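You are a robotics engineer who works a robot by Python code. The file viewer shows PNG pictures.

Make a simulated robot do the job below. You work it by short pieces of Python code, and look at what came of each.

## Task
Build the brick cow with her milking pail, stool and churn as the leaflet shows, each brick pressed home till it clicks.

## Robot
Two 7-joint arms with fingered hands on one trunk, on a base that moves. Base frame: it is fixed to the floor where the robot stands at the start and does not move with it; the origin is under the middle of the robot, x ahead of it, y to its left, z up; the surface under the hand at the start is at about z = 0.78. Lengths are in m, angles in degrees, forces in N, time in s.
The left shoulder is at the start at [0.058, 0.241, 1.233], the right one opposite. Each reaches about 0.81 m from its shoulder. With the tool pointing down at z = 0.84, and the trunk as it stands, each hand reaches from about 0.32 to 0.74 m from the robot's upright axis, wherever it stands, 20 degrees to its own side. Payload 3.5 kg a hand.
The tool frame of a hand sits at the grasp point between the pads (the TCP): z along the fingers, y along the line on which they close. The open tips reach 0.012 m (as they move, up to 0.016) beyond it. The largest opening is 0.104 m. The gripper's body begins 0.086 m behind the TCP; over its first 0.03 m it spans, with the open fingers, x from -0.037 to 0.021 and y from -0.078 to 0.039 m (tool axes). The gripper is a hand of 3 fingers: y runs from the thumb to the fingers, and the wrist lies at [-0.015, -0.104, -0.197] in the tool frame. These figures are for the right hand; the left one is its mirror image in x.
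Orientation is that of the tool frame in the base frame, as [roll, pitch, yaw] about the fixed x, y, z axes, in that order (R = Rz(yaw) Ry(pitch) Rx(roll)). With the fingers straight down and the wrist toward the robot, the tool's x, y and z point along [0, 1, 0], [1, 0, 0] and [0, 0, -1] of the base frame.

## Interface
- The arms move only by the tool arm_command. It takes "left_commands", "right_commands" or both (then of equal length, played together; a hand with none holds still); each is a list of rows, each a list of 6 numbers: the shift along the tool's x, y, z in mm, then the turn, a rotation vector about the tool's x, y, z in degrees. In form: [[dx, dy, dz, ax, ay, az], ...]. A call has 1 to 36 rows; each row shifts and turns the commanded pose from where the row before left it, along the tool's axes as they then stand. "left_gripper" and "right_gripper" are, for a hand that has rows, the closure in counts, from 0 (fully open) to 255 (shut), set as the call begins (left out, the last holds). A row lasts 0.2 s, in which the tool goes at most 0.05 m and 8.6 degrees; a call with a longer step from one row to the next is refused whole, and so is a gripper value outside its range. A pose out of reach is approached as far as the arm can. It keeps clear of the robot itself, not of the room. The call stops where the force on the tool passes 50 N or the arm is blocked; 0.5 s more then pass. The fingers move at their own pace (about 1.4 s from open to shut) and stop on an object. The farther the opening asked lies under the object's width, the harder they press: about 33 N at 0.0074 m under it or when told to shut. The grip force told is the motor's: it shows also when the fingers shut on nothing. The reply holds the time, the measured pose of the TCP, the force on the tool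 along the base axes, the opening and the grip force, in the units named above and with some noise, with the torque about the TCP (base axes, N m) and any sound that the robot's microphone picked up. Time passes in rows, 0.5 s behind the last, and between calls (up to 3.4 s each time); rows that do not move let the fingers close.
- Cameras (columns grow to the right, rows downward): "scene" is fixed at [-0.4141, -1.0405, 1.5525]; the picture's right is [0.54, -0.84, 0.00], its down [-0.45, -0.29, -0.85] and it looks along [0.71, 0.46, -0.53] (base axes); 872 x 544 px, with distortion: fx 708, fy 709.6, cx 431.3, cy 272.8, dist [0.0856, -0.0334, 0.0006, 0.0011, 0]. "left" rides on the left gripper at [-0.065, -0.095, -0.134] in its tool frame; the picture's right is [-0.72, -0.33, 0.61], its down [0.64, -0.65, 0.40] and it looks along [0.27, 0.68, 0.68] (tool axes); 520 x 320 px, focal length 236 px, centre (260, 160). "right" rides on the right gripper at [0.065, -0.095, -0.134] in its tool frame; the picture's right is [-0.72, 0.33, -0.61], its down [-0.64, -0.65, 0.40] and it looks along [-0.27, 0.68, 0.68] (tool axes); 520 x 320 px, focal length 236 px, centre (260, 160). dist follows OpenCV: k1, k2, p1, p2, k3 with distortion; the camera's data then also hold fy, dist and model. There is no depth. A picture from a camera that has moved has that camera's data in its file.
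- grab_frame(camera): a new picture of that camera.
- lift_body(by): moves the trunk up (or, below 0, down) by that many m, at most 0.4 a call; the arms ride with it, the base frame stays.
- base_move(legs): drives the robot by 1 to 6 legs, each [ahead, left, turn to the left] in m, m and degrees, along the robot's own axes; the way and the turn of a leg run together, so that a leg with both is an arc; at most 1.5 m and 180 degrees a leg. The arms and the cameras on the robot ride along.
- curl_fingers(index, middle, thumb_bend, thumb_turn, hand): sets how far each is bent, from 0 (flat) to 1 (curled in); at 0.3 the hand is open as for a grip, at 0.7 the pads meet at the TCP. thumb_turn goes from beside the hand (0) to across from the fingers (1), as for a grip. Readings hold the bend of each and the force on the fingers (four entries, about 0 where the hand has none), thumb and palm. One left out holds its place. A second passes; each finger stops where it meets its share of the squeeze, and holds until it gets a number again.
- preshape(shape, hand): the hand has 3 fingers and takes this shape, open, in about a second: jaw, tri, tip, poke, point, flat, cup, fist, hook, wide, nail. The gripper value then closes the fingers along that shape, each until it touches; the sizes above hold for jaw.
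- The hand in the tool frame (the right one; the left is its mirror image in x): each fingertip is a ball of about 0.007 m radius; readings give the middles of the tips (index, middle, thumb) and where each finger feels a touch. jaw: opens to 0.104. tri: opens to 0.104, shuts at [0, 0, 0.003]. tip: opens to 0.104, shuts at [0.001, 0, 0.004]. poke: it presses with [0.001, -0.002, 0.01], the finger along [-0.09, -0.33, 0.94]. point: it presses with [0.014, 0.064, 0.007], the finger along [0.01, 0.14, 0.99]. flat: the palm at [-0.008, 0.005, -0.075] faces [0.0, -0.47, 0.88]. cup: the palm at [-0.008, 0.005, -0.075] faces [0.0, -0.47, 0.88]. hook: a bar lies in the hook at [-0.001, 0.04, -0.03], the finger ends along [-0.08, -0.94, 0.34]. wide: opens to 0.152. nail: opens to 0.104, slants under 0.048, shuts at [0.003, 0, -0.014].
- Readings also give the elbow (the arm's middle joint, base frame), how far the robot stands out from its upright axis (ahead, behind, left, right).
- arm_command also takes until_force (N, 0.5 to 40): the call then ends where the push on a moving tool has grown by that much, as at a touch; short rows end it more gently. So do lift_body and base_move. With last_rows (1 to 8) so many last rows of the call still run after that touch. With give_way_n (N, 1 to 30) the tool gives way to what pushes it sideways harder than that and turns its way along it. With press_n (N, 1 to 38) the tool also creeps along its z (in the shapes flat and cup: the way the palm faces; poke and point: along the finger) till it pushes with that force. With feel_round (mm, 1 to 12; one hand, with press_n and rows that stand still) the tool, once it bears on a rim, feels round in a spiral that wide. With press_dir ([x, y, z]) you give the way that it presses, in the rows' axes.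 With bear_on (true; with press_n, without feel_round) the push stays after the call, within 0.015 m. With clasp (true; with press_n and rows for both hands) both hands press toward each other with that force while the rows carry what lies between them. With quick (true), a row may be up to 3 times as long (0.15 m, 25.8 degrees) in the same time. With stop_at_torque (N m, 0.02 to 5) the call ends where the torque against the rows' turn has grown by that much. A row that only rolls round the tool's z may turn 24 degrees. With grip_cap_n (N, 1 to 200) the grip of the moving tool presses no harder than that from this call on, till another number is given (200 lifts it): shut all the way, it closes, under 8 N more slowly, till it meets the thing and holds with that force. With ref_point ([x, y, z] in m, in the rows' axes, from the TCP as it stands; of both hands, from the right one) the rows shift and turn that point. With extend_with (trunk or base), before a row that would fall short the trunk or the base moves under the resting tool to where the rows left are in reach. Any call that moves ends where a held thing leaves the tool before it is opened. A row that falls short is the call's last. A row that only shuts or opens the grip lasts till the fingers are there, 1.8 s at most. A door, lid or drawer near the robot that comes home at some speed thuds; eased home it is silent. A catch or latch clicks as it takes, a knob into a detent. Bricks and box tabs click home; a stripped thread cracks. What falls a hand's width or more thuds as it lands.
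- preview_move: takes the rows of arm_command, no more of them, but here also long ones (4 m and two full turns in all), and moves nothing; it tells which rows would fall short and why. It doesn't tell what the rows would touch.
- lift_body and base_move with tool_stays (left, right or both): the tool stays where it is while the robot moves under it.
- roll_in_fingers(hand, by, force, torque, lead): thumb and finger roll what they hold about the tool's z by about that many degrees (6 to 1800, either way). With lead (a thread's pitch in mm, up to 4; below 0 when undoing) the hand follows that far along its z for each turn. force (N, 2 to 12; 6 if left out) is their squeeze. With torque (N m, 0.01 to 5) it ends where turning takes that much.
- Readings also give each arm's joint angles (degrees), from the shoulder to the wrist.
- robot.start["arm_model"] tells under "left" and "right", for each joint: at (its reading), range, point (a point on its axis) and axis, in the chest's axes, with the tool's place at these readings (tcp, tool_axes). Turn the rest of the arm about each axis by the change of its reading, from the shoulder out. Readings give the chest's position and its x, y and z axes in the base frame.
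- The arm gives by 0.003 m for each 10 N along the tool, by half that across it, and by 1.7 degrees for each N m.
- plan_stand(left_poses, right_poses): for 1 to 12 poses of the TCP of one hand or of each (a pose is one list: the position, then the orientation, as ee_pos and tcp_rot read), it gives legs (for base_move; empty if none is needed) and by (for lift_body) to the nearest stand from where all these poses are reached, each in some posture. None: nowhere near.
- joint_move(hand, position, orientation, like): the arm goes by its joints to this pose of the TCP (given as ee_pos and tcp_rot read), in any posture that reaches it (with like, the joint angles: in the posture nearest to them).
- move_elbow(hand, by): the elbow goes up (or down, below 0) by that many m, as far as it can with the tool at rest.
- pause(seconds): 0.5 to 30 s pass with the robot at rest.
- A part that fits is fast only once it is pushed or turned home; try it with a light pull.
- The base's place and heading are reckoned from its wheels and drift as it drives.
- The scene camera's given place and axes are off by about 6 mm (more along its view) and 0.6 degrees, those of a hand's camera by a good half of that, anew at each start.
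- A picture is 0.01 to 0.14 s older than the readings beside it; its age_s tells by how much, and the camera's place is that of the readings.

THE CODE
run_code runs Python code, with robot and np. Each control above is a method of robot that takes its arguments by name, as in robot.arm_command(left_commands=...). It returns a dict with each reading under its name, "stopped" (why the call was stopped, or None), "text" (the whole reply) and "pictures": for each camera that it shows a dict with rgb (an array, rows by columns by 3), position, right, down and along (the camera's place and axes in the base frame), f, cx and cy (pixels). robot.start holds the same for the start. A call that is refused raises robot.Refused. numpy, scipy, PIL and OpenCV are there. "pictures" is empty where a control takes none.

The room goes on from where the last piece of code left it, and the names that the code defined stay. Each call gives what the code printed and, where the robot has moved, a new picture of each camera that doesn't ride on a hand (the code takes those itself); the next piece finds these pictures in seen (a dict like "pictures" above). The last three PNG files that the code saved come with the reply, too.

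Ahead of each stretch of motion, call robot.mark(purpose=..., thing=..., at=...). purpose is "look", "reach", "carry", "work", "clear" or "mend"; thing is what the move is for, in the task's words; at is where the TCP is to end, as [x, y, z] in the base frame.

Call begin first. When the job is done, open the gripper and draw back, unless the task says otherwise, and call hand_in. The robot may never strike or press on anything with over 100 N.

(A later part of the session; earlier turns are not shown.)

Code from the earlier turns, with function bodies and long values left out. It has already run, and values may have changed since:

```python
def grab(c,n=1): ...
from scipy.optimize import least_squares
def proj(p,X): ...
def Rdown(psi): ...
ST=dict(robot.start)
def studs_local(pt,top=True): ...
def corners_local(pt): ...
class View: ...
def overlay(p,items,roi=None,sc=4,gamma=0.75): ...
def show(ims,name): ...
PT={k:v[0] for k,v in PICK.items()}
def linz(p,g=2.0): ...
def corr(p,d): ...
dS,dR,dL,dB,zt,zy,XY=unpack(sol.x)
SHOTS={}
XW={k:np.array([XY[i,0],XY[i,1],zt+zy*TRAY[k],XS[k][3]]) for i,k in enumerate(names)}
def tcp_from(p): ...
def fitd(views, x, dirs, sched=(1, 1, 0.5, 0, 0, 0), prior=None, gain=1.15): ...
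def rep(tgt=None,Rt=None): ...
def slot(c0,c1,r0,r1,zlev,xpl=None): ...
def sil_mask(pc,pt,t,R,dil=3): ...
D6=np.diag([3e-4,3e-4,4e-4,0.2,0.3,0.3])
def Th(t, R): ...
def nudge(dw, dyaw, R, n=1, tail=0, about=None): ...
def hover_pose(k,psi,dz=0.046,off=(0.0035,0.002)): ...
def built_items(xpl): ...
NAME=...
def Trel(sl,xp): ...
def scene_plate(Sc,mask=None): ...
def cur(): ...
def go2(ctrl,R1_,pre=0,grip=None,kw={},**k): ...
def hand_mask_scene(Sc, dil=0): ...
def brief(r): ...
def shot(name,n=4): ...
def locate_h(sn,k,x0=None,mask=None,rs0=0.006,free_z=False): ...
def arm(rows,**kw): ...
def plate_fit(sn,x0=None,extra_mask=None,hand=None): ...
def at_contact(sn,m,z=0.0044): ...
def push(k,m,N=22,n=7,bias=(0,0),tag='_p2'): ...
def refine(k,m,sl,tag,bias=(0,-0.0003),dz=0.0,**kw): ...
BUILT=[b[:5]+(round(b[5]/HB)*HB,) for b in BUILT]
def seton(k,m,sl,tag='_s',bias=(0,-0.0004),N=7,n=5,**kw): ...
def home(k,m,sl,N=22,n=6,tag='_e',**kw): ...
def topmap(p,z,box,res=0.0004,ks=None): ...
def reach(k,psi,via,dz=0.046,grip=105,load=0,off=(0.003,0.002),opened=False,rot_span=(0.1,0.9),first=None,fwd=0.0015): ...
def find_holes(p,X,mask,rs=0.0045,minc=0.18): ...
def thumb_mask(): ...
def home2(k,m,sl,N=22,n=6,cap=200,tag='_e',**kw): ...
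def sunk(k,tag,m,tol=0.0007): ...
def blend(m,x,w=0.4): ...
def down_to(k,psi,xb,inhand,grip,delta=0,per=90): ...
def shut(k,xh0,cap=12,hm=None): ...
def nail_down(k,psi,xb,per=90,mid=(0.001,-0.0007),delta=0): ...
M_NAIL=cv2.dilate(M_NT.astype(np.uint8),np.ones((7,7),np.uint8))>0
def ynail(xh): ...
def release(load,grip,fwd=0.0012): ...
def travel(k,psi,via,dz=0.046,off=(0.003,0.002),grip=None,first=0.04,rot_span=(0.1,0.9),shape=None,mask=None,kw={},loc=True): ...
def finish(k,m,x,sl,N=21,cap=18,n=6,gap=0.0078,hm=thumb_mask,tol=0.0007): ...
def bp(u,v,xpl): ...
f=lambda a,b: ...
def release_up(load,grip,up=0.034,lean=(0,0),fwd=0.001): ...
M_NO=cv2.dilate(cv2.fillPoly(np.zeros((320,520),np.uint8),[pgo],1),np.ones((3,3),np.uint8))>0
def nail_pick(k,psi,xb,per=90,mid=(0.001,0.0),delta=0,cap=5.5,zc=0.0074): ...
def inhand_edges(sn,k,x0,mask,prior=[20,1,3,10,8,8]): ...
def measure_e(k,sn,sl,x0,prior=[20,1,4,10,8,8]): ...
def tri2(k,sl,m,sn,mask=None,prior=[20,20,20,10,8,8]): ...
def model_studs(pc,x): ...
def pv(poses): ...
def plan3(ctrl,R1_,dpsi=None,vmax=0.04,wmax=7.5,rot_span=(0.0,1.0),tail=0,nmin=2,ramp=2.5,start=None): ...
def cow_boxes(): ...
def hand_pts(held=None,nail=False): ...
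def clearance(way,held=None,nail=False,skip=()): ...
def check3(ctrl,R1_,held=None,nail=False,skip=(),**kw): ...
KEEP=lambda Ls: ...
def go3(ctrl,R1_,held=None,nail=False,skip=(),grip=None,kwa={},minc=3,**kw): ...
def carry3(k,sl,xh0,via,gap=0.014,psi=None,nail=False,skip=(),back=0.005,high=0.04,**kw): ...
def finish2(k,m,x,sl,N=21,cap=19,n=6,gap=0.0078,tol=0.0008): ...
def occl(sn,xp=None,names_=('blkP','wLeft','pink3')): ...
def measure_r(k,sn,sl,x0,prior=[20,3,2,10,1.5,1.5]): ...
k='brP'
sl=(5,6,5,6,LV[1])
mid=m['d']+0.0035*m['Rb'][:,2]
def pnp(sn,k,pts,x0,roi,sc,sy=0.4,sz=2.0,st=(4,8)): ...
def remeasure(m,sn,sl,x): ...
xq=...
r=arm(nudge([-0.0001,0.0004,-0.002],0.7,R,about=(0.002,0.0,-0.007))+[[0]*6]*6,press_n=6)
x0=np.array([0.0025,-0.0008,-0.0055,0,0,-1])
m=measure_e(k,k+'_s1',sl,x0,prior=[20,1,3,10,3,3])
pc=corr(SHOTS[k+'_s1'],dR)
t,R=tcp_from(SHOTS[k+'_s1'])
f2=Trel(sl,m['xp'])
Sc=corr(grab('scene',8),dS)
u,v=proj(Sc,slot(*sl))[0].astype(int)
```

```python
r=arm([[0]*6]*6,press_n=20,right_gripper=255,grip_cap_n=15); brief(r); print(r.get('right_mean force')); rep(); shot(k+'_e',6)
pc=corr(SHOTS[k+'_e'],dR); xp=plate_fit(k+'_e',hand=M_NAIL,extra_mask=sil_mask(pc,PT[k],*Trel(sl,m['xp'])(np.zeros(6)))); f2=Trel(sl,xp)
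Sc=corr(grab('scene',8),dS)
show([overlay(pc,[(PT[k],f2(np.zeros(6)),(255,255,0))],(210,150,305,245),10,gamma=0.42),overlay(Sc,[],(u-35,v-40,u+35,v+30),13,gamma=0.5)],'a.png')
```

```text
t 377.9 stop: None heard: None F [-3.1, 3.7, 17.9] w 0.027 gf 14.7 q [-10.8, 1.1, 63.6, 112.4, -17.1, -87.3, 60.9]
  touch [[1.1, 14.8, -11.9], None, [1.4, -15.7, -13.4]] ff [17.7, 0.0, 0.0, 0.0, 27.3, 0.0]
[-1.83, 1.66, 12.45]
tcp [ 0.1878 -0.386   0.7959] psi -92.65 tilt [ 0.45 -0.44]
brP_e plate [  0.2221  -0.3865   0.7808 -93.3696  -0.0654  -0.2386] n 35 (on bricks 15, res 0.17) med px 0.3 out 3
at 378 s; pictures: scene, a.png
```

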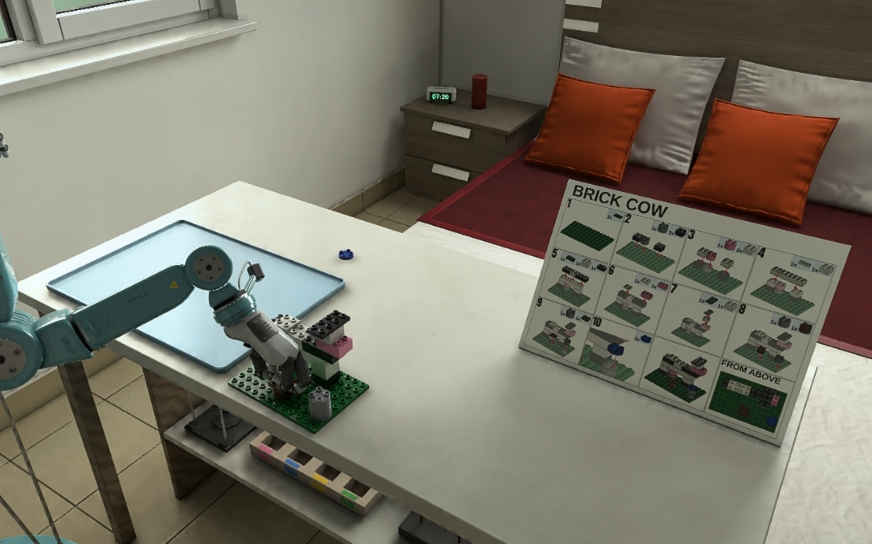

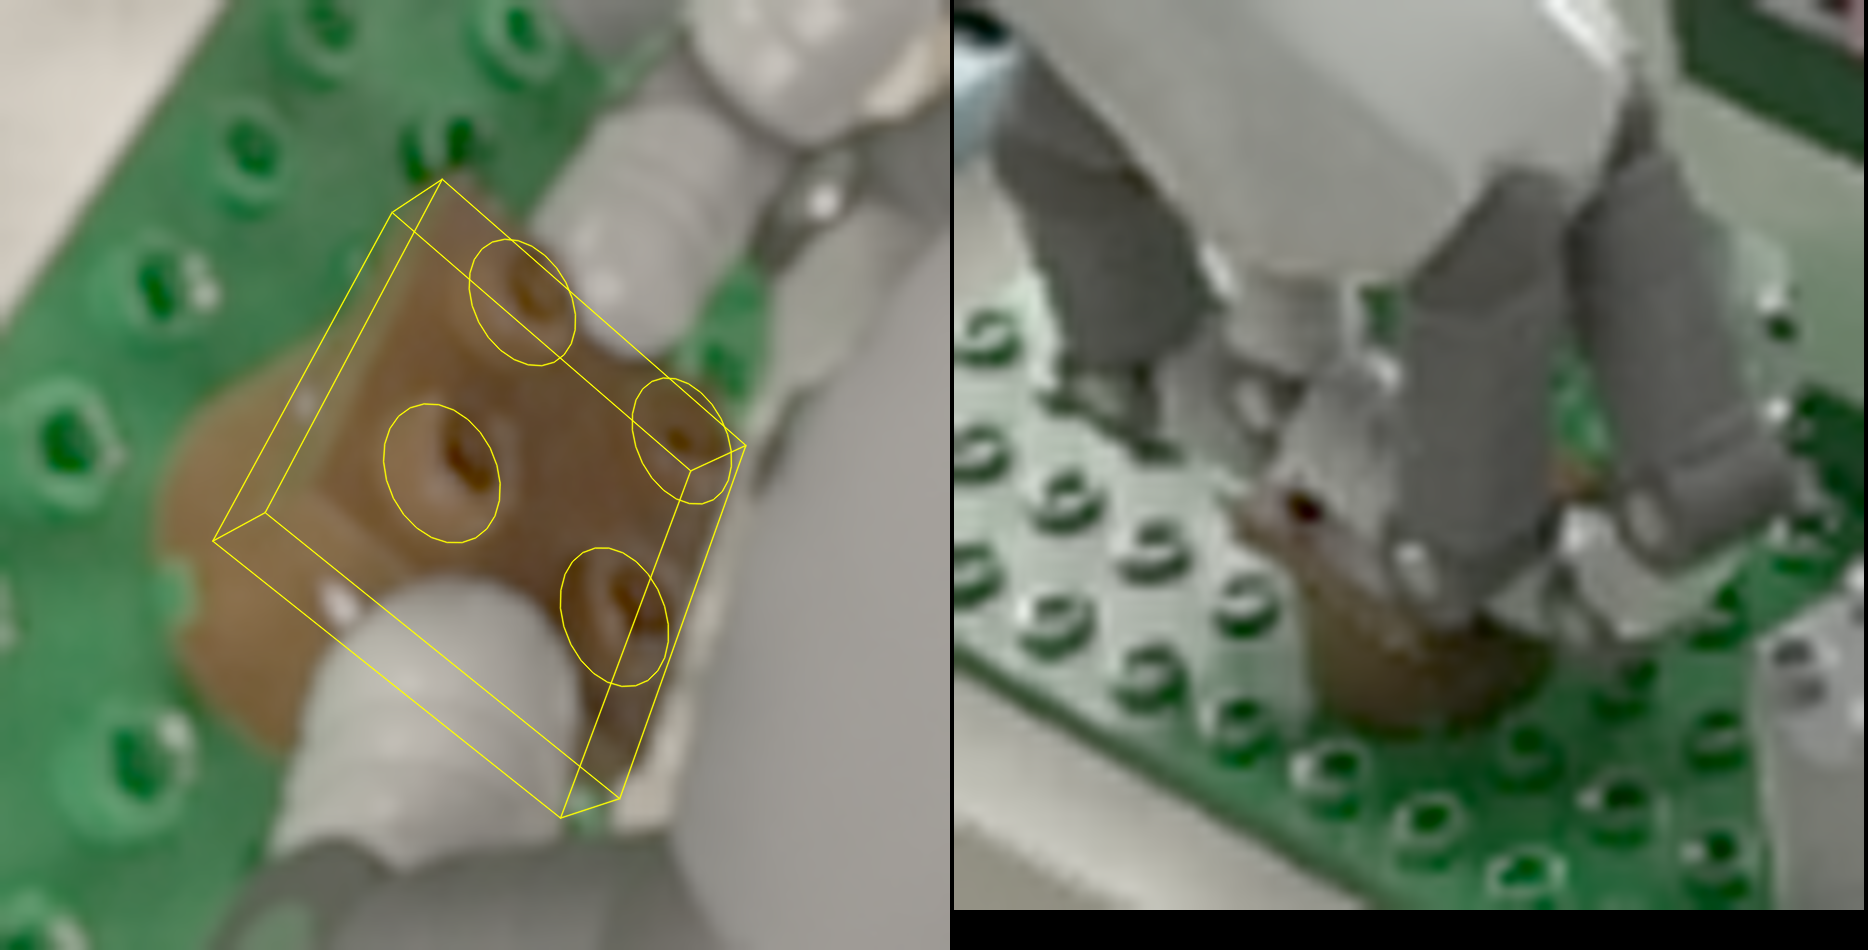

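```python
hm,_=hand_mask_scene(Sc,2); xs=scene_plate(Sc,hm)
m['xp']=xp; pnp.y=-0.0004
xq=pnp(k+'_e',k,[(455,175),(320,492),(742,440),(635,775),(530,290),(465,452),(682,438),(635,600)],[0.000,-0.0005,-0.009,0,0,6],(210,150),10,sy=0.7,sz=6,st=(8,15))
m=remeasure(m,k+'_e',sl,xq); t,R=tcp_from(SHOTS[k+'_e'])
print(ST['right_wrist_torque'],ST['right_fingertips'])
show([overlay(pc,[(PT[k],Th(t,R)(xq))],(210,150,305,245),10,gamma=0.42),overlay(pc,[],(210,150,305,245),10,gamma=0.35)],'a.png')
show(overlay(pc,[],(0,0,520,320),3,gamma=0.6),'b.png')
```

```text
scene plate [  0.2204  -0.388    0.7807 -93.6078] 0.73
pnp [ 0.9  1.5 -8.2  0.3  5.   2.9] mid in hand [  1.4   0.5 -11.7] res px [0.4 1.5 0.8 0.6 0.9 1.  0.7 0.1]
d [-0.8 -1.7 -0.8] mid [-1.  -2.   2.7] yaw 0.3 normal [-3.5 -4.4]
[0.06, -0.05, -0.02] [[0.0022, 0.0202, -0.0139], [-0.0093, -0.003, -0.059], [0.0016, -0.0215, -0.0173]]
at 378 s; pictures: a.png, b.png
```

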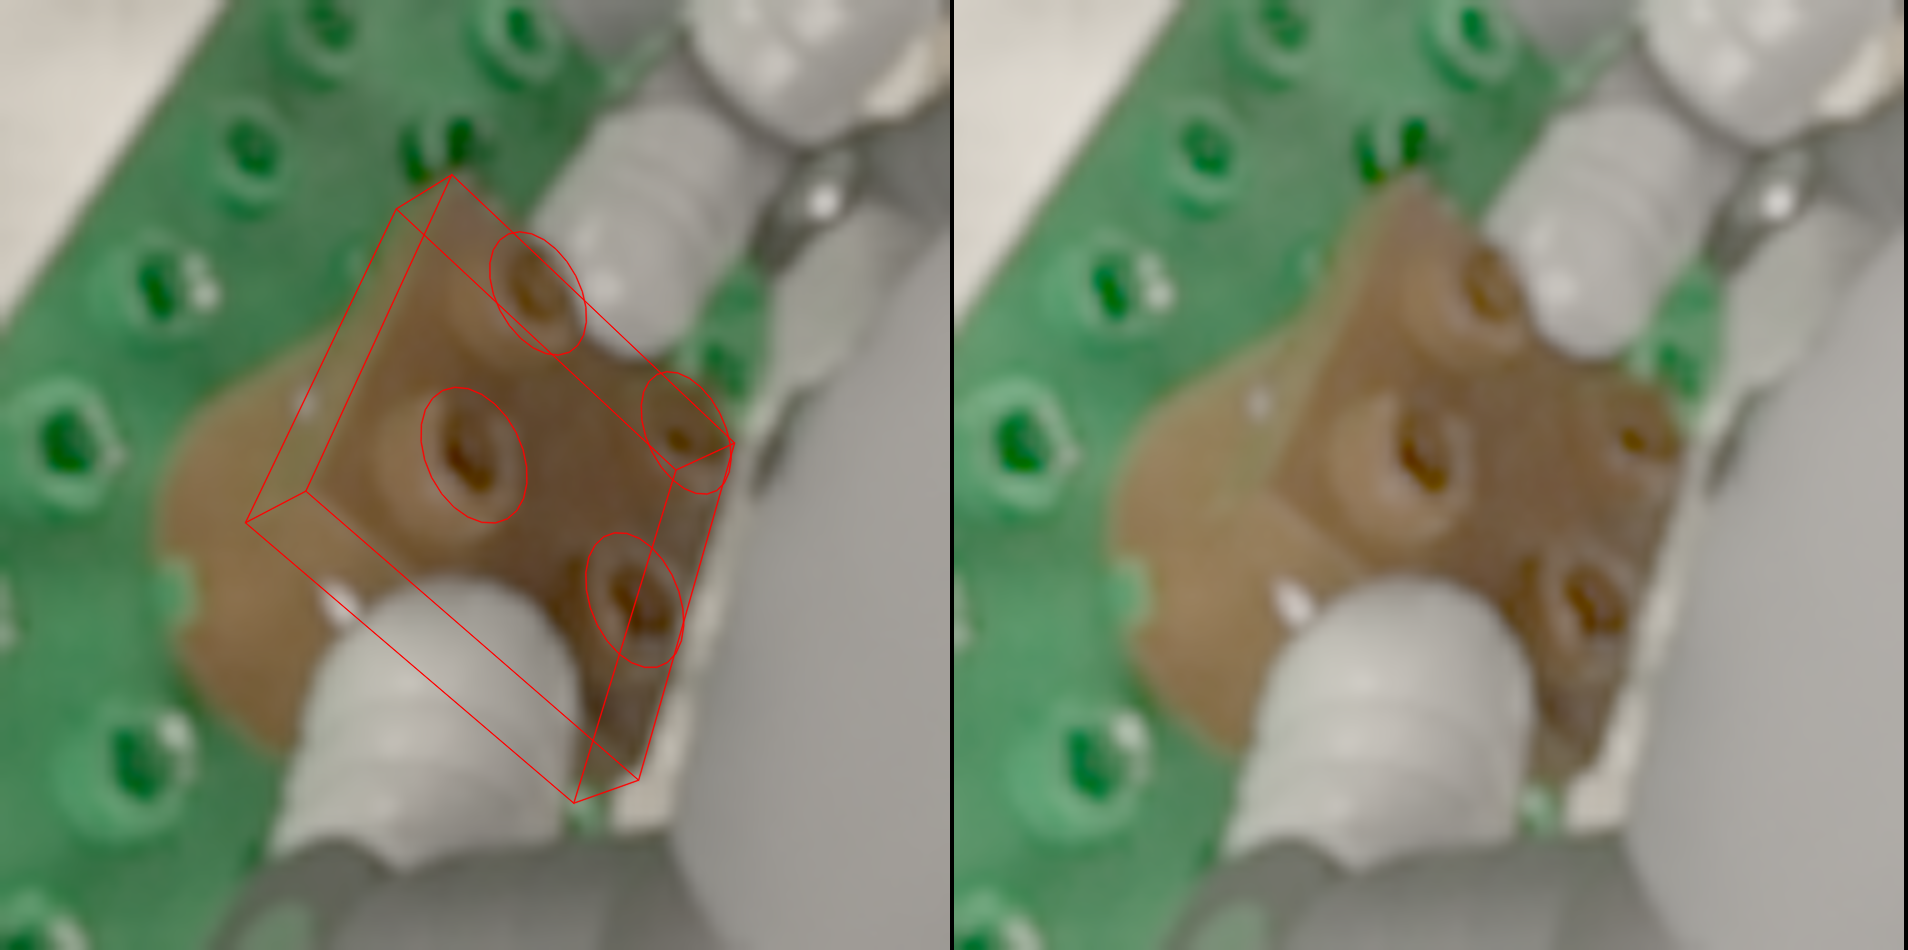

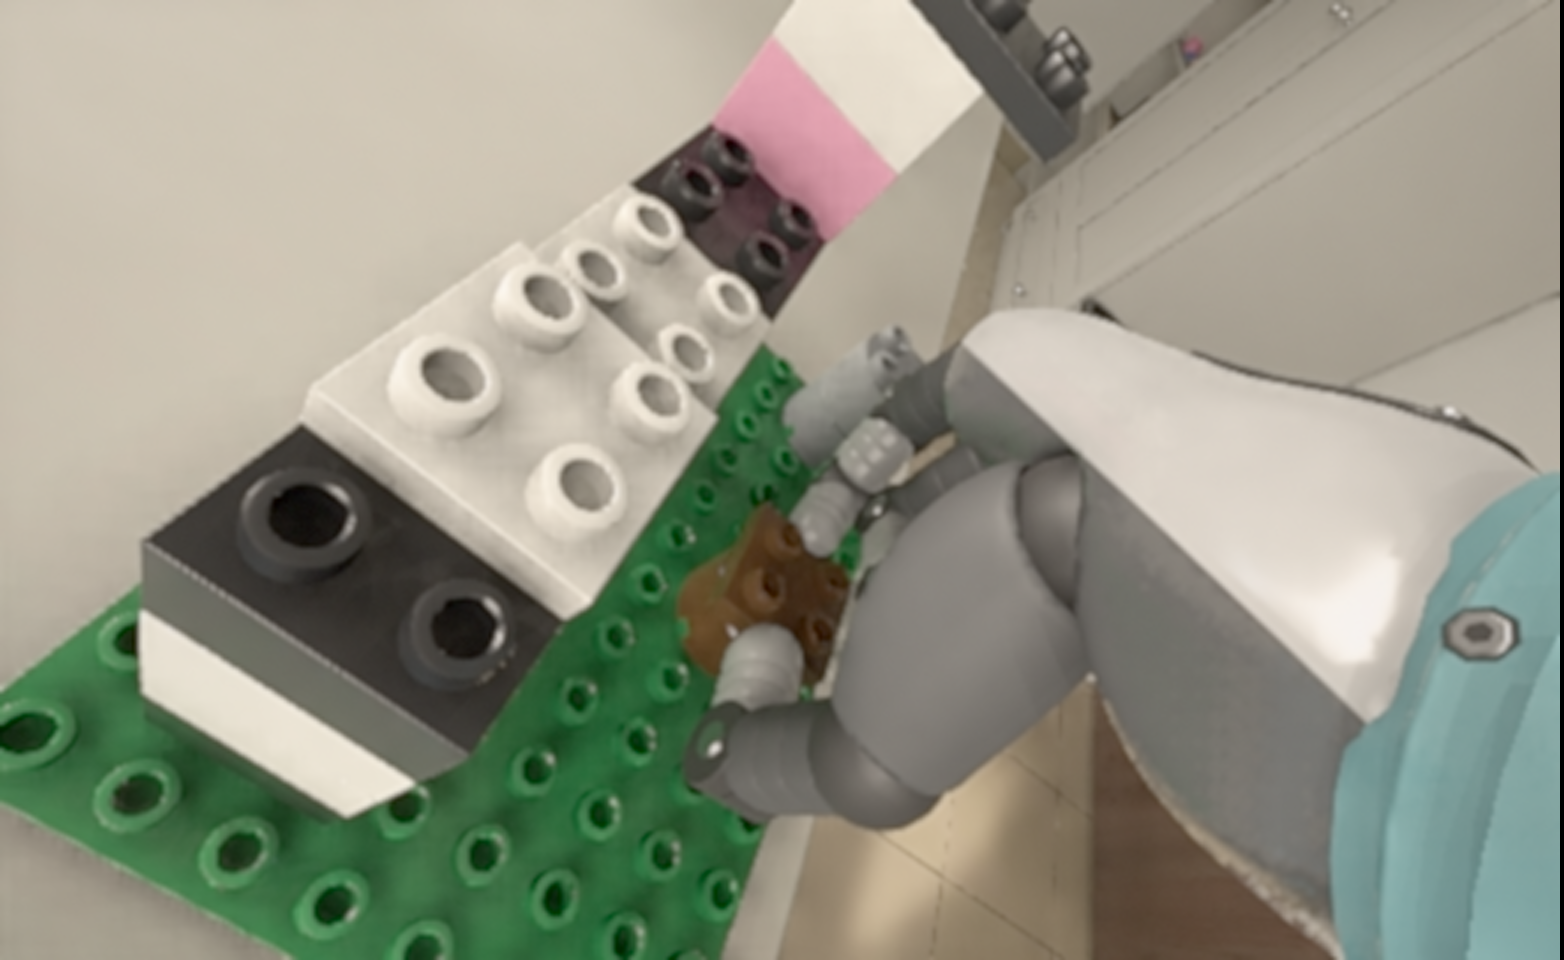

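```python
t,R=cur(); robot.mark(purpose='work',thing=NAME[k],at=[float(t[0]),float(t[1]),0.809])
r=arm([[0,0,-3,0,0,0],[0,0,-5,0,0,0],[0,0,-6,0,0,0],[0,0,-9,0,0,0],[0,0,-6,0,0,0]],right_gripper=152); brief(r); rep()
shot(k+'_t0',6); pc=corr(SHOTS[k+'_t0'],dR); xp=plate_fit(k+'_t0',hand=M_NAIL|M_NO,extra_mask=sil_mask(pc,PT[k],*Trel(sl,m['xp'])(np.zeros(6)))); f2=Trel(sl,xp)
t,R=cur(); print('slot in hand',(R.T@(slot(*sl,xp)-t)*1000).round(1))
Sc=corr(grab('scene',8),dS)
show([overlay(pc,[(PT[k],f2(np.array([0,0,0.002,0,0,0])),(255,255,0))],(195,160,290,255),10,gamma=0.42),overlay(Sc,[],(u-35,v-40,u+35,v+30),13,gamma=0.5)],'a.png')
```

```text
t 379.2 stop: None heard: None F [0.1, 0.5, 1.2] w 0.0432 gf 0.0 q [-10.8, 1.9, 64.5, 116.2, -16.3, -91.7, 58.8]
tcp [ 0.1864 -0.3861  0.8163] psi -92.77 tilt [ 0.2  -0.05]
brP_t0 plate [  0.2225  -0.3875   0.7809 -93.342   -0.0091  -0.1415] n 44 (on bricks 20, res 0.28) med px 0.3 out 2
slot in hand [ 4.  -0.7 11.3]
at 379 s; pictures: scene, a.png
```

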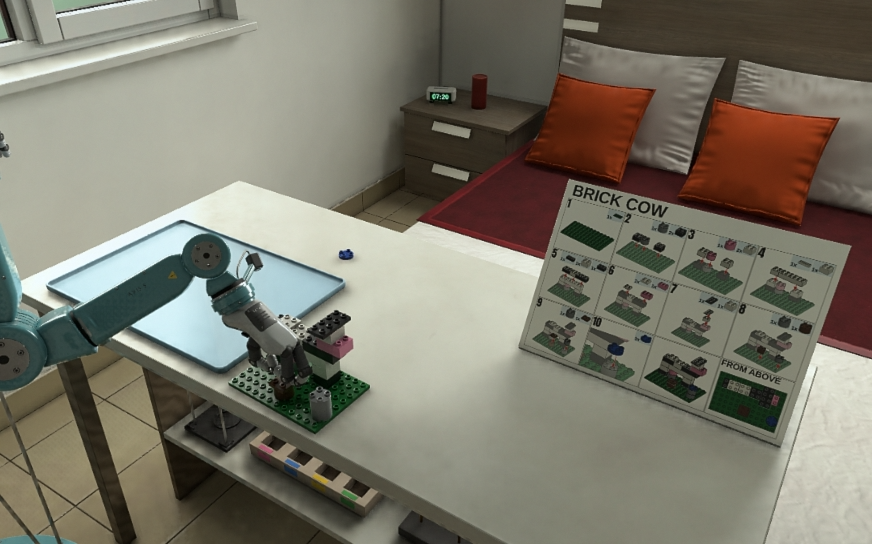

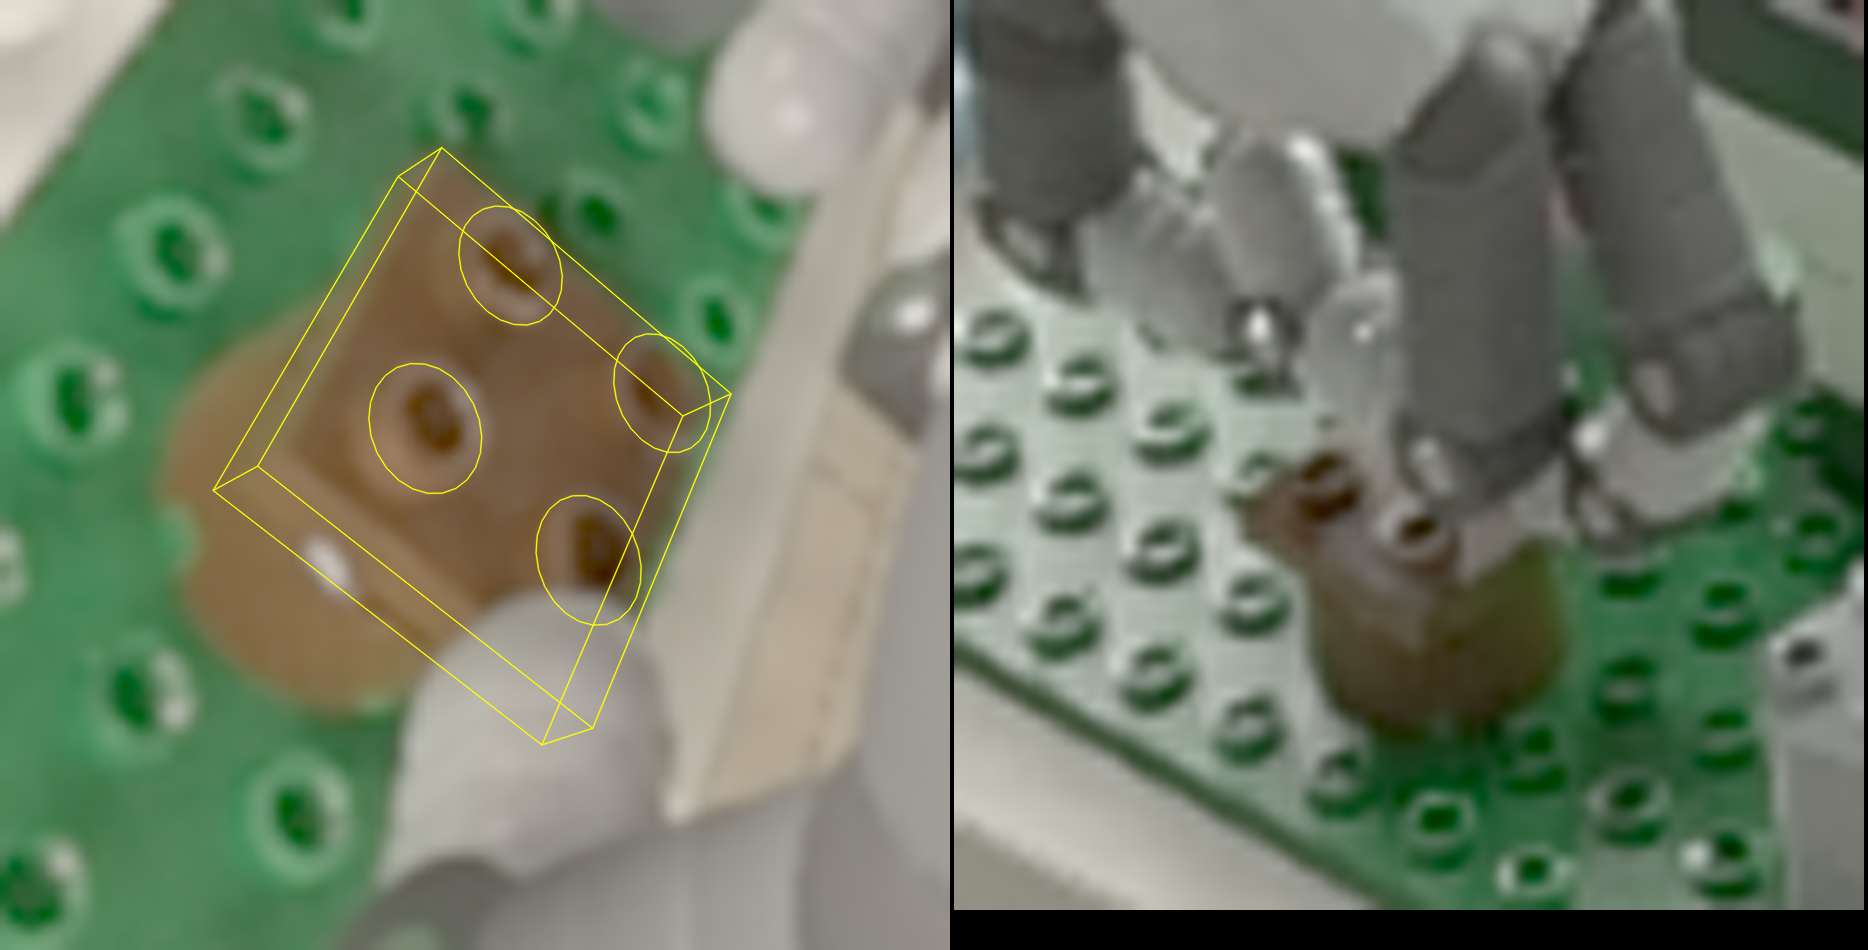

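```python
r=arm([[0.6,-1.2,0,0,0,0],[0.6,-1.2,0,0,0,0],[0]*6],right_gripper=255,grip_cap_n=12); brief(r); print(r['right_fingertips'])
if r['right_gripper_width']<0.006:
    r=arm([[0]*6]*8,press_n=22); brief(r); print(r.get('right_mean force'),r['right_fingertips']); rep()
shot(k+'_t1',6); pc=corr(SHOTS[k+'_t1'],dR); xp=plate_fit(k+'_t1',hand=M_NAIL|M_NO,extra_mask=sil_mask(pc,PT[k],*Trel(sl,xp)(np.zeros(6)))); f2=Trel(sl,xp)
t,R=cur(); print('slot in hand',(R.T@(slot(*sl,xp)-t)*1000).round(1))
Sc=corr(grab('scene',8),dS)
show([overlay(pc,[(PT[k],f2(np.array([0,0,0.0,0,0,0])),(255,255,0))],(195,155,290,250),10,gamma=0.42),overlay(Sc,[],(u-35,v-40,u+35,v+30),13,gamma=0.5)],'a.png')
```

```text
t 380.3 stop: None heard: None F [-0.9, -0.2, 0.2] w 0.0226 gf 0.1 q [-10.5, 1.8, 64.1, 116.1, -16.7, -91.8, 59.0]
[[0.0027, 0.0163, -0.0145], [-0.0086, -0.0037, -0.0469], [0.0022, -0.0214, -0.0153]]
brP_t1 plate [  0.2218  -0.3875   0.7817 -93.3287   0.014   -0.1831] n 44 (on bricks 19, res 0.21) med px 0.24 out 3
slot in hand [ 2.4  1.8 10.3]
at 381 s; pictures: scene, a.png
```

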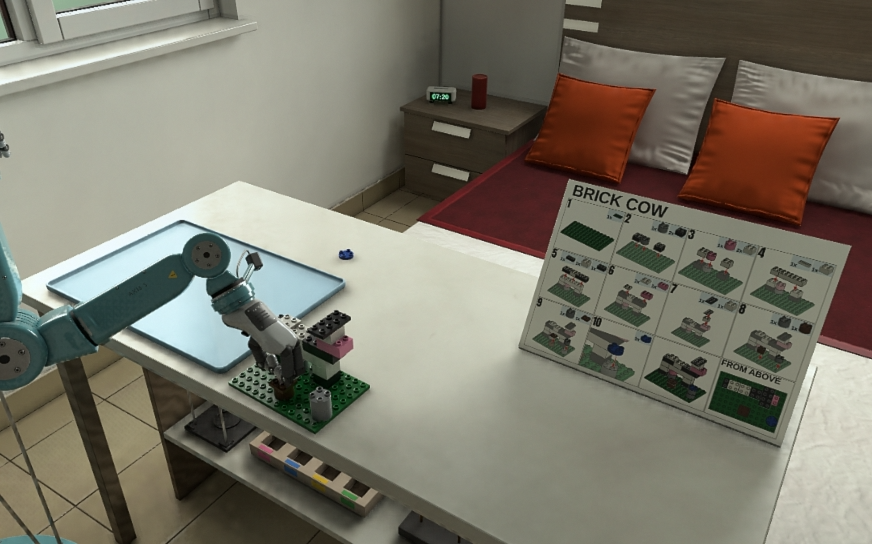

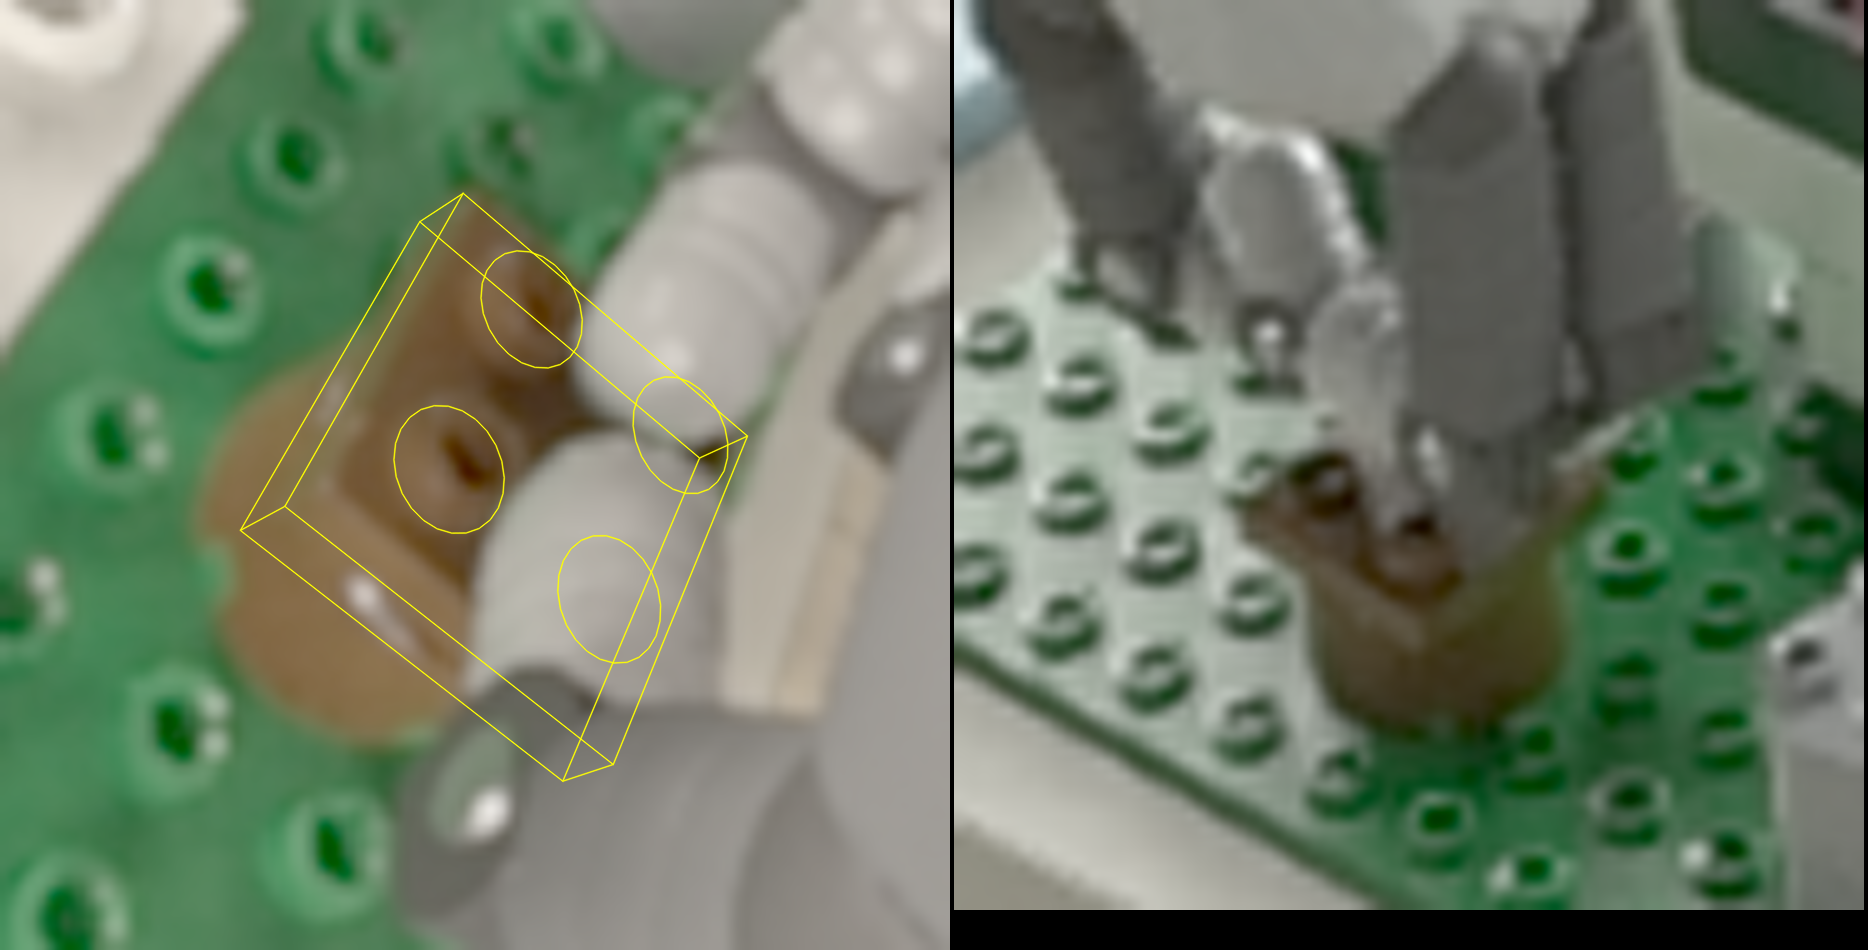

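```python
r=arm([[0]*6]*8,press_n=22); brief(r); print(r.get('right_mean force'),r['right_fingertips']); rep()
shot(k+'_t2',6); pc=corr(SHOTS[k+'_t2'],dR); xp=plate_fit(k+'_t2',hand=M_NAIL|M_NO,extra_mask=sil_mask(pc,PT[k],*Trel(sl,xp)(np.zeros(6)))); f2=Trel(sl,xp)
t,R=cur(); print('slot in hand',(R.T@(slot(*sl,xp)-t)*1000).round(1))
Sc=corr(grab('scene',8),dS)
show([overlay(pc,[(PT[k],f2(np.array([0,0,0.0,0,0,0])),(255,255,0))],(195,155,290,250),10,gamma=0.42),overlay(Sc,[],(u-35,v-40,u+35,v+30),13,gamma=0.5)],'a.png')
```

```text
t 382.9 stop: None heard: click F [1.0, 1.1, 21.8] w 0.0 gf 11.5 q [-10.3, 1.1, 64.0, 114.1, -17.4, -88.6, 60.1]
[-1.08, 0.24, 14.32] [[0.0058, 0.0015, -0.0154], [-0.0083, -0.0023, -0.0581], [0.0019, -0.007, -0.0175]]
tcp [ 0.1901 -0.3852  0.8059] psi -92.70 tilt [ 0.99 -0.64]
brP_t2 plate [  0.2227  -0.3875   0.7812 -93.3363   0.0517  -0.1134] n 41 (on bricks 18, res 0.23) med px 0.24 out 4
slot in hand [0.6 0.4 0.6]
at 383 s; pictures: scene, a.png
```

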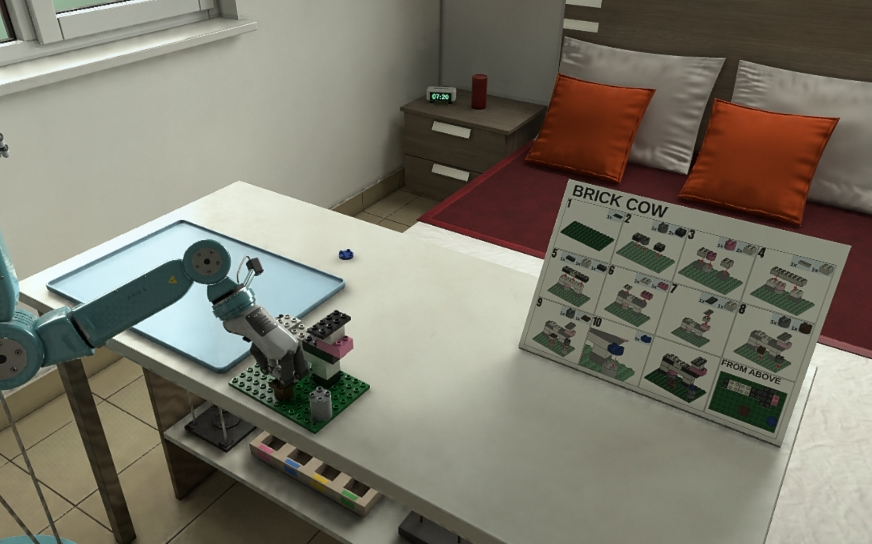

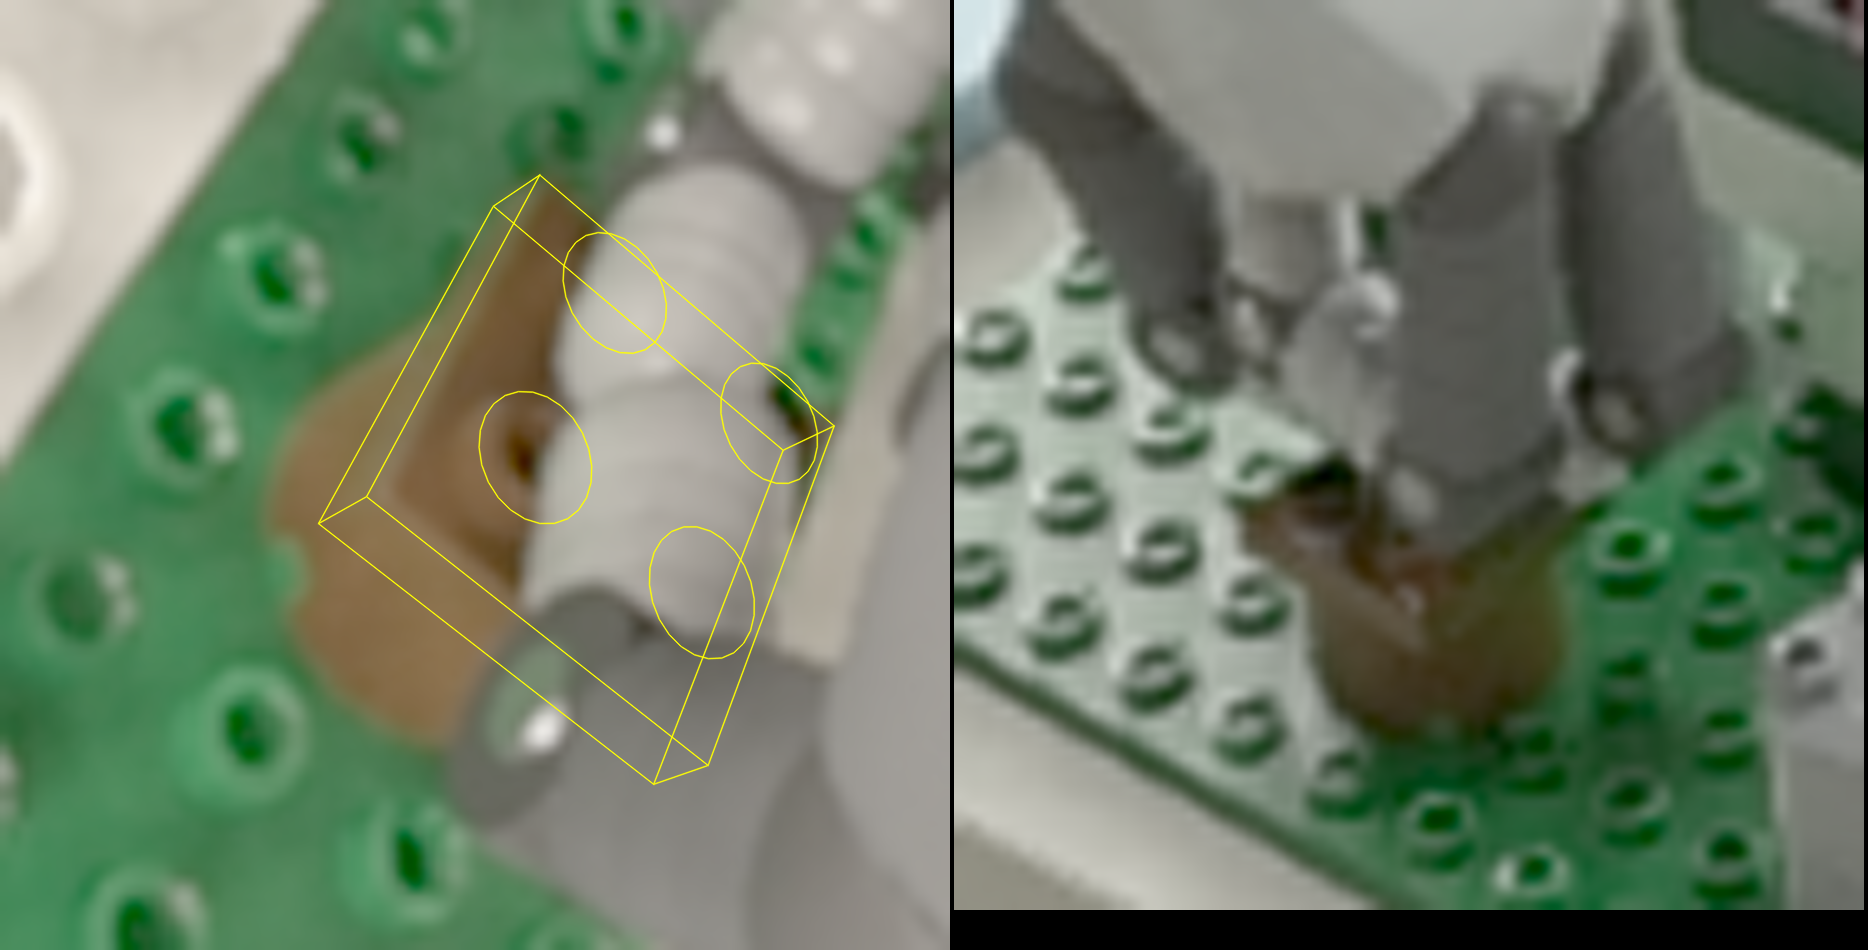

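```python
BUILT.append((k,)+sl); XPL=np.array([0.2222,-0.3875,0.7807,-93.33])
k='blue'; t,R=cur()
tgt,Rg=hover_pose(k,-31.6,0.016,(-0.001,0.0005))
t1=t+[-0.002,-0.001,0.009]
ctrl=[t1+[-0.008,0.002,0.03],(0.176,-0.37,0.895),(0.26,-0.305,0.92),(0.45,-0.225,0.885),tgt+[0,0,0.03],tgt]
rows=plan3(ctrl,Rg,rot_span=(0.3,0.9),tail=1,start=(t1,Rdown(-92.7))); print(len(rows),clearance(plan3.way,nail=True,skip=('brR','brP')))
tx=robot.preview_move(right_commands=[[0,0,-21,0,0,0]]+rows+[[0,0,42,0,0,0]])['text']; print(tx[:400])
if tx.startswith('every'):
    robot.mark(purpose='clear',thing=NAME['brP'],at=[float(t[0]),float(t[1]),float(t[2]+0.03)])
    r=arm([[0,0,-6,0,0,0],[0,0,-8,0,0,0],[0,0,-8,0,0,0]]); brief(r); t1,_=cur(); ctrl[0]=t1+[-0.008,0.002,0.03]
    robot.mark(purpose='reach',thing=NAME[k],at=[float(XW[k][0]),float(XW[k][1]),0.773])
    go3(ctrl,Rg,nail=True,skip=('brR','brP'),grip=152,rot_span=(0.3,0.9),tail=1,minc=7); rep(tgt,Rg)
    shot(k+'_h',6); xb=locate_h(k+'_h',k,mask=M_NO); print(ST['right_fingertips'])
    pc=corr(SHOTS[k+'_h'],dR); x0=np.r_[XW[k],0,0]; V=View(linz(pc,0.7),PT[k],x0,blur=0.9,mask=M_NO); xe=fitd([V],x0,D6[[0,1,3]],sched=(3,2,1,1,0,0,0)); print(xe,V.q)
    Sc=corr(grab('scene',6),dS); xs=scene_plate(Sc)
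    show([overlay(pc,[(PT[k],xe)],(185,165,280,260),10,gamma=0.6),overlay(Sc,[(a,b,(255,255,0)) for a,b in built_items(xs)[-4:]],(255,360,350,440),10,gamma=0.5)],'a.png')
```

```text
18 [ 12.  16.  15.  20.  41.  42.  51.  78. 109. 134. 157. 179. 201. 224. 238. 246. 245.]
every row is in reach
right fingertips at the last pose, as now bent (base frame): [[0.595, -0.189, 0.791], [0.583, -0.199, 0.833], [0.586, -0.188, 0.792]]
t 383.9 stop: None heard: None F [0.1, -0.4, -0.3] w 0.0 gf 12.1 q [-10.4, 1.5, 64.7, 116.6, -16.4, -91.7, 58.5]
  rows 18 min clear 14.0 dev [[0.6, -2.9, -4.1], [1.3, -2.5, -2.8]]
t 387.7 stop: None heard: None F [0.5, 0.4, -0.5] w 0.043 gf 0.1 q [44.5, 29.1, 22.1, 40.2, -12.7, -54.6, 32.6]
tcp [ 0.5915 -0.1975  0.8111] psi -31.77 tilt [-0.32 -0.32] err mm [ 0.9 -2.7 -3.5] rot err [-0.32  0.32 -0.17]
blue_h blue [ 0.5921 -0.1942  0.7803 57.7073] d [ 1.5 -0.6 -0.  -0.7] n 3 res [0.14 0.22 0.11]
[[0.0007, 0.0282, -0.0143], [-0.0088, -0.0032, -0.0472], [0.0012, -0.0283, -0.0155]]
[ 0.5917 -0.1942  0.7803 57.4319  0.      0.    ] 0.8665100539930728
scene plate [  0.2205  -0.3878   0.7807 -93.5417] 0.75
at 388 s; pictures: scene, a.png
```

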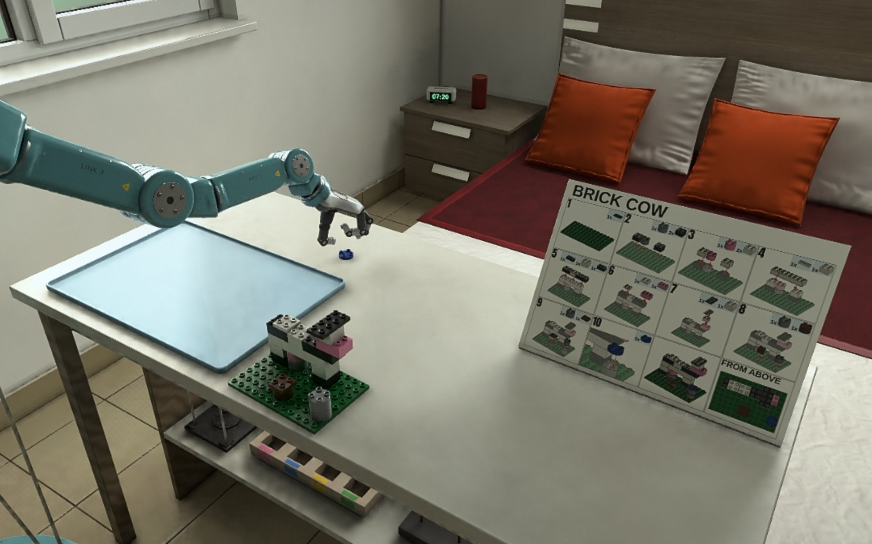

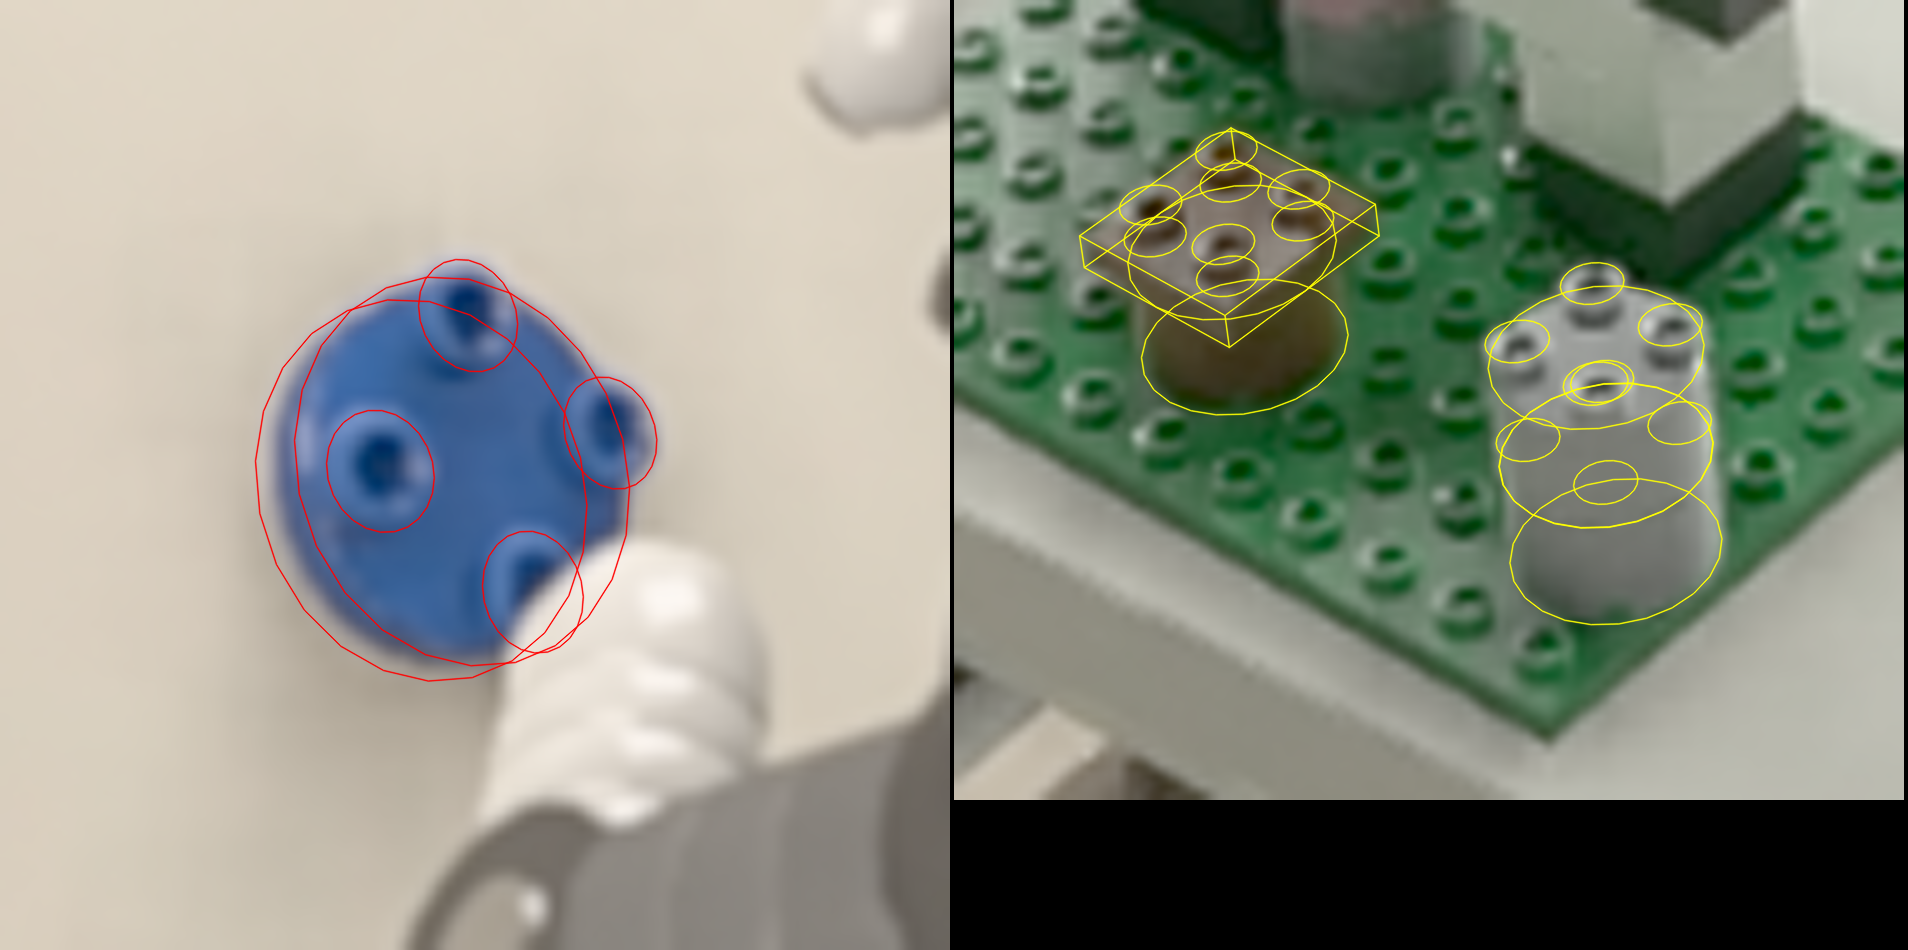

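```python
xb=np.array([0.5919,-0.1942,0.7803,57.6]); t,R=cur(); Rg=Rdown(xb[3]-90)
tg=xb[:3]-Rg@np.array([0.0015,-0.0003,-0.0058])
r=go2([(tg[0],tg[1],tg[2]+0.55*(t[2]-tg[2])),(tg[0],tg[1],tg[2]+0.008),tg],Rg,vmax=0.014,rot_span=(0,0.5)); brief(r); rep(tg,Rg)
shot(k+'_n1',6); pc=corr(SHOTS[k+'_n1'],dR); xb2=locate_h(k+'_n1',k,x0=xb,mask=M_NO,rs0=0.004); t,R=cur(); print('in hand',(R.T@(xb2[:3]-t)*1000).round(1),r['right_fingertips'])
show(overlay(pc,[(PT[k],xb2)],(200,145,310,255),9,gamma=0.6),'a.png')
```

```text
rows 5 dev [[-0.2, 1.0, 1.1], [-0.2, 0.3, 1.0]]
t 389.1 stop: None heard: None F [0.6, -0.4, -0.9] w 0.043 gf 0.0 q [49.3, 29.9, 20.1, 24.7, -16.3, -43.4, 37.7]
tcp [ 0.5912 -0.1953  0.7751] psi -32.35 tilt [ 0.07 -0.02] err mm [-0.1  0.3  0.6] rot err [-0.02 -0.07  0.05]
blue_n1 blue [ 0.5919 -0.1941  0.7803 57.6953] d [ 1.3 -0.5 -0.  -0.7] n 3 res [0.19 0.21 0.26]
in hand [ 1.3 -0.  -5.2] [[0.0007, 0.0282, -0.0143], [-0.0088, -0.0032, -0.0472], [0.0012, -0.0283, -0.0155]]
at 389 s; pictures: scene, a.png
```

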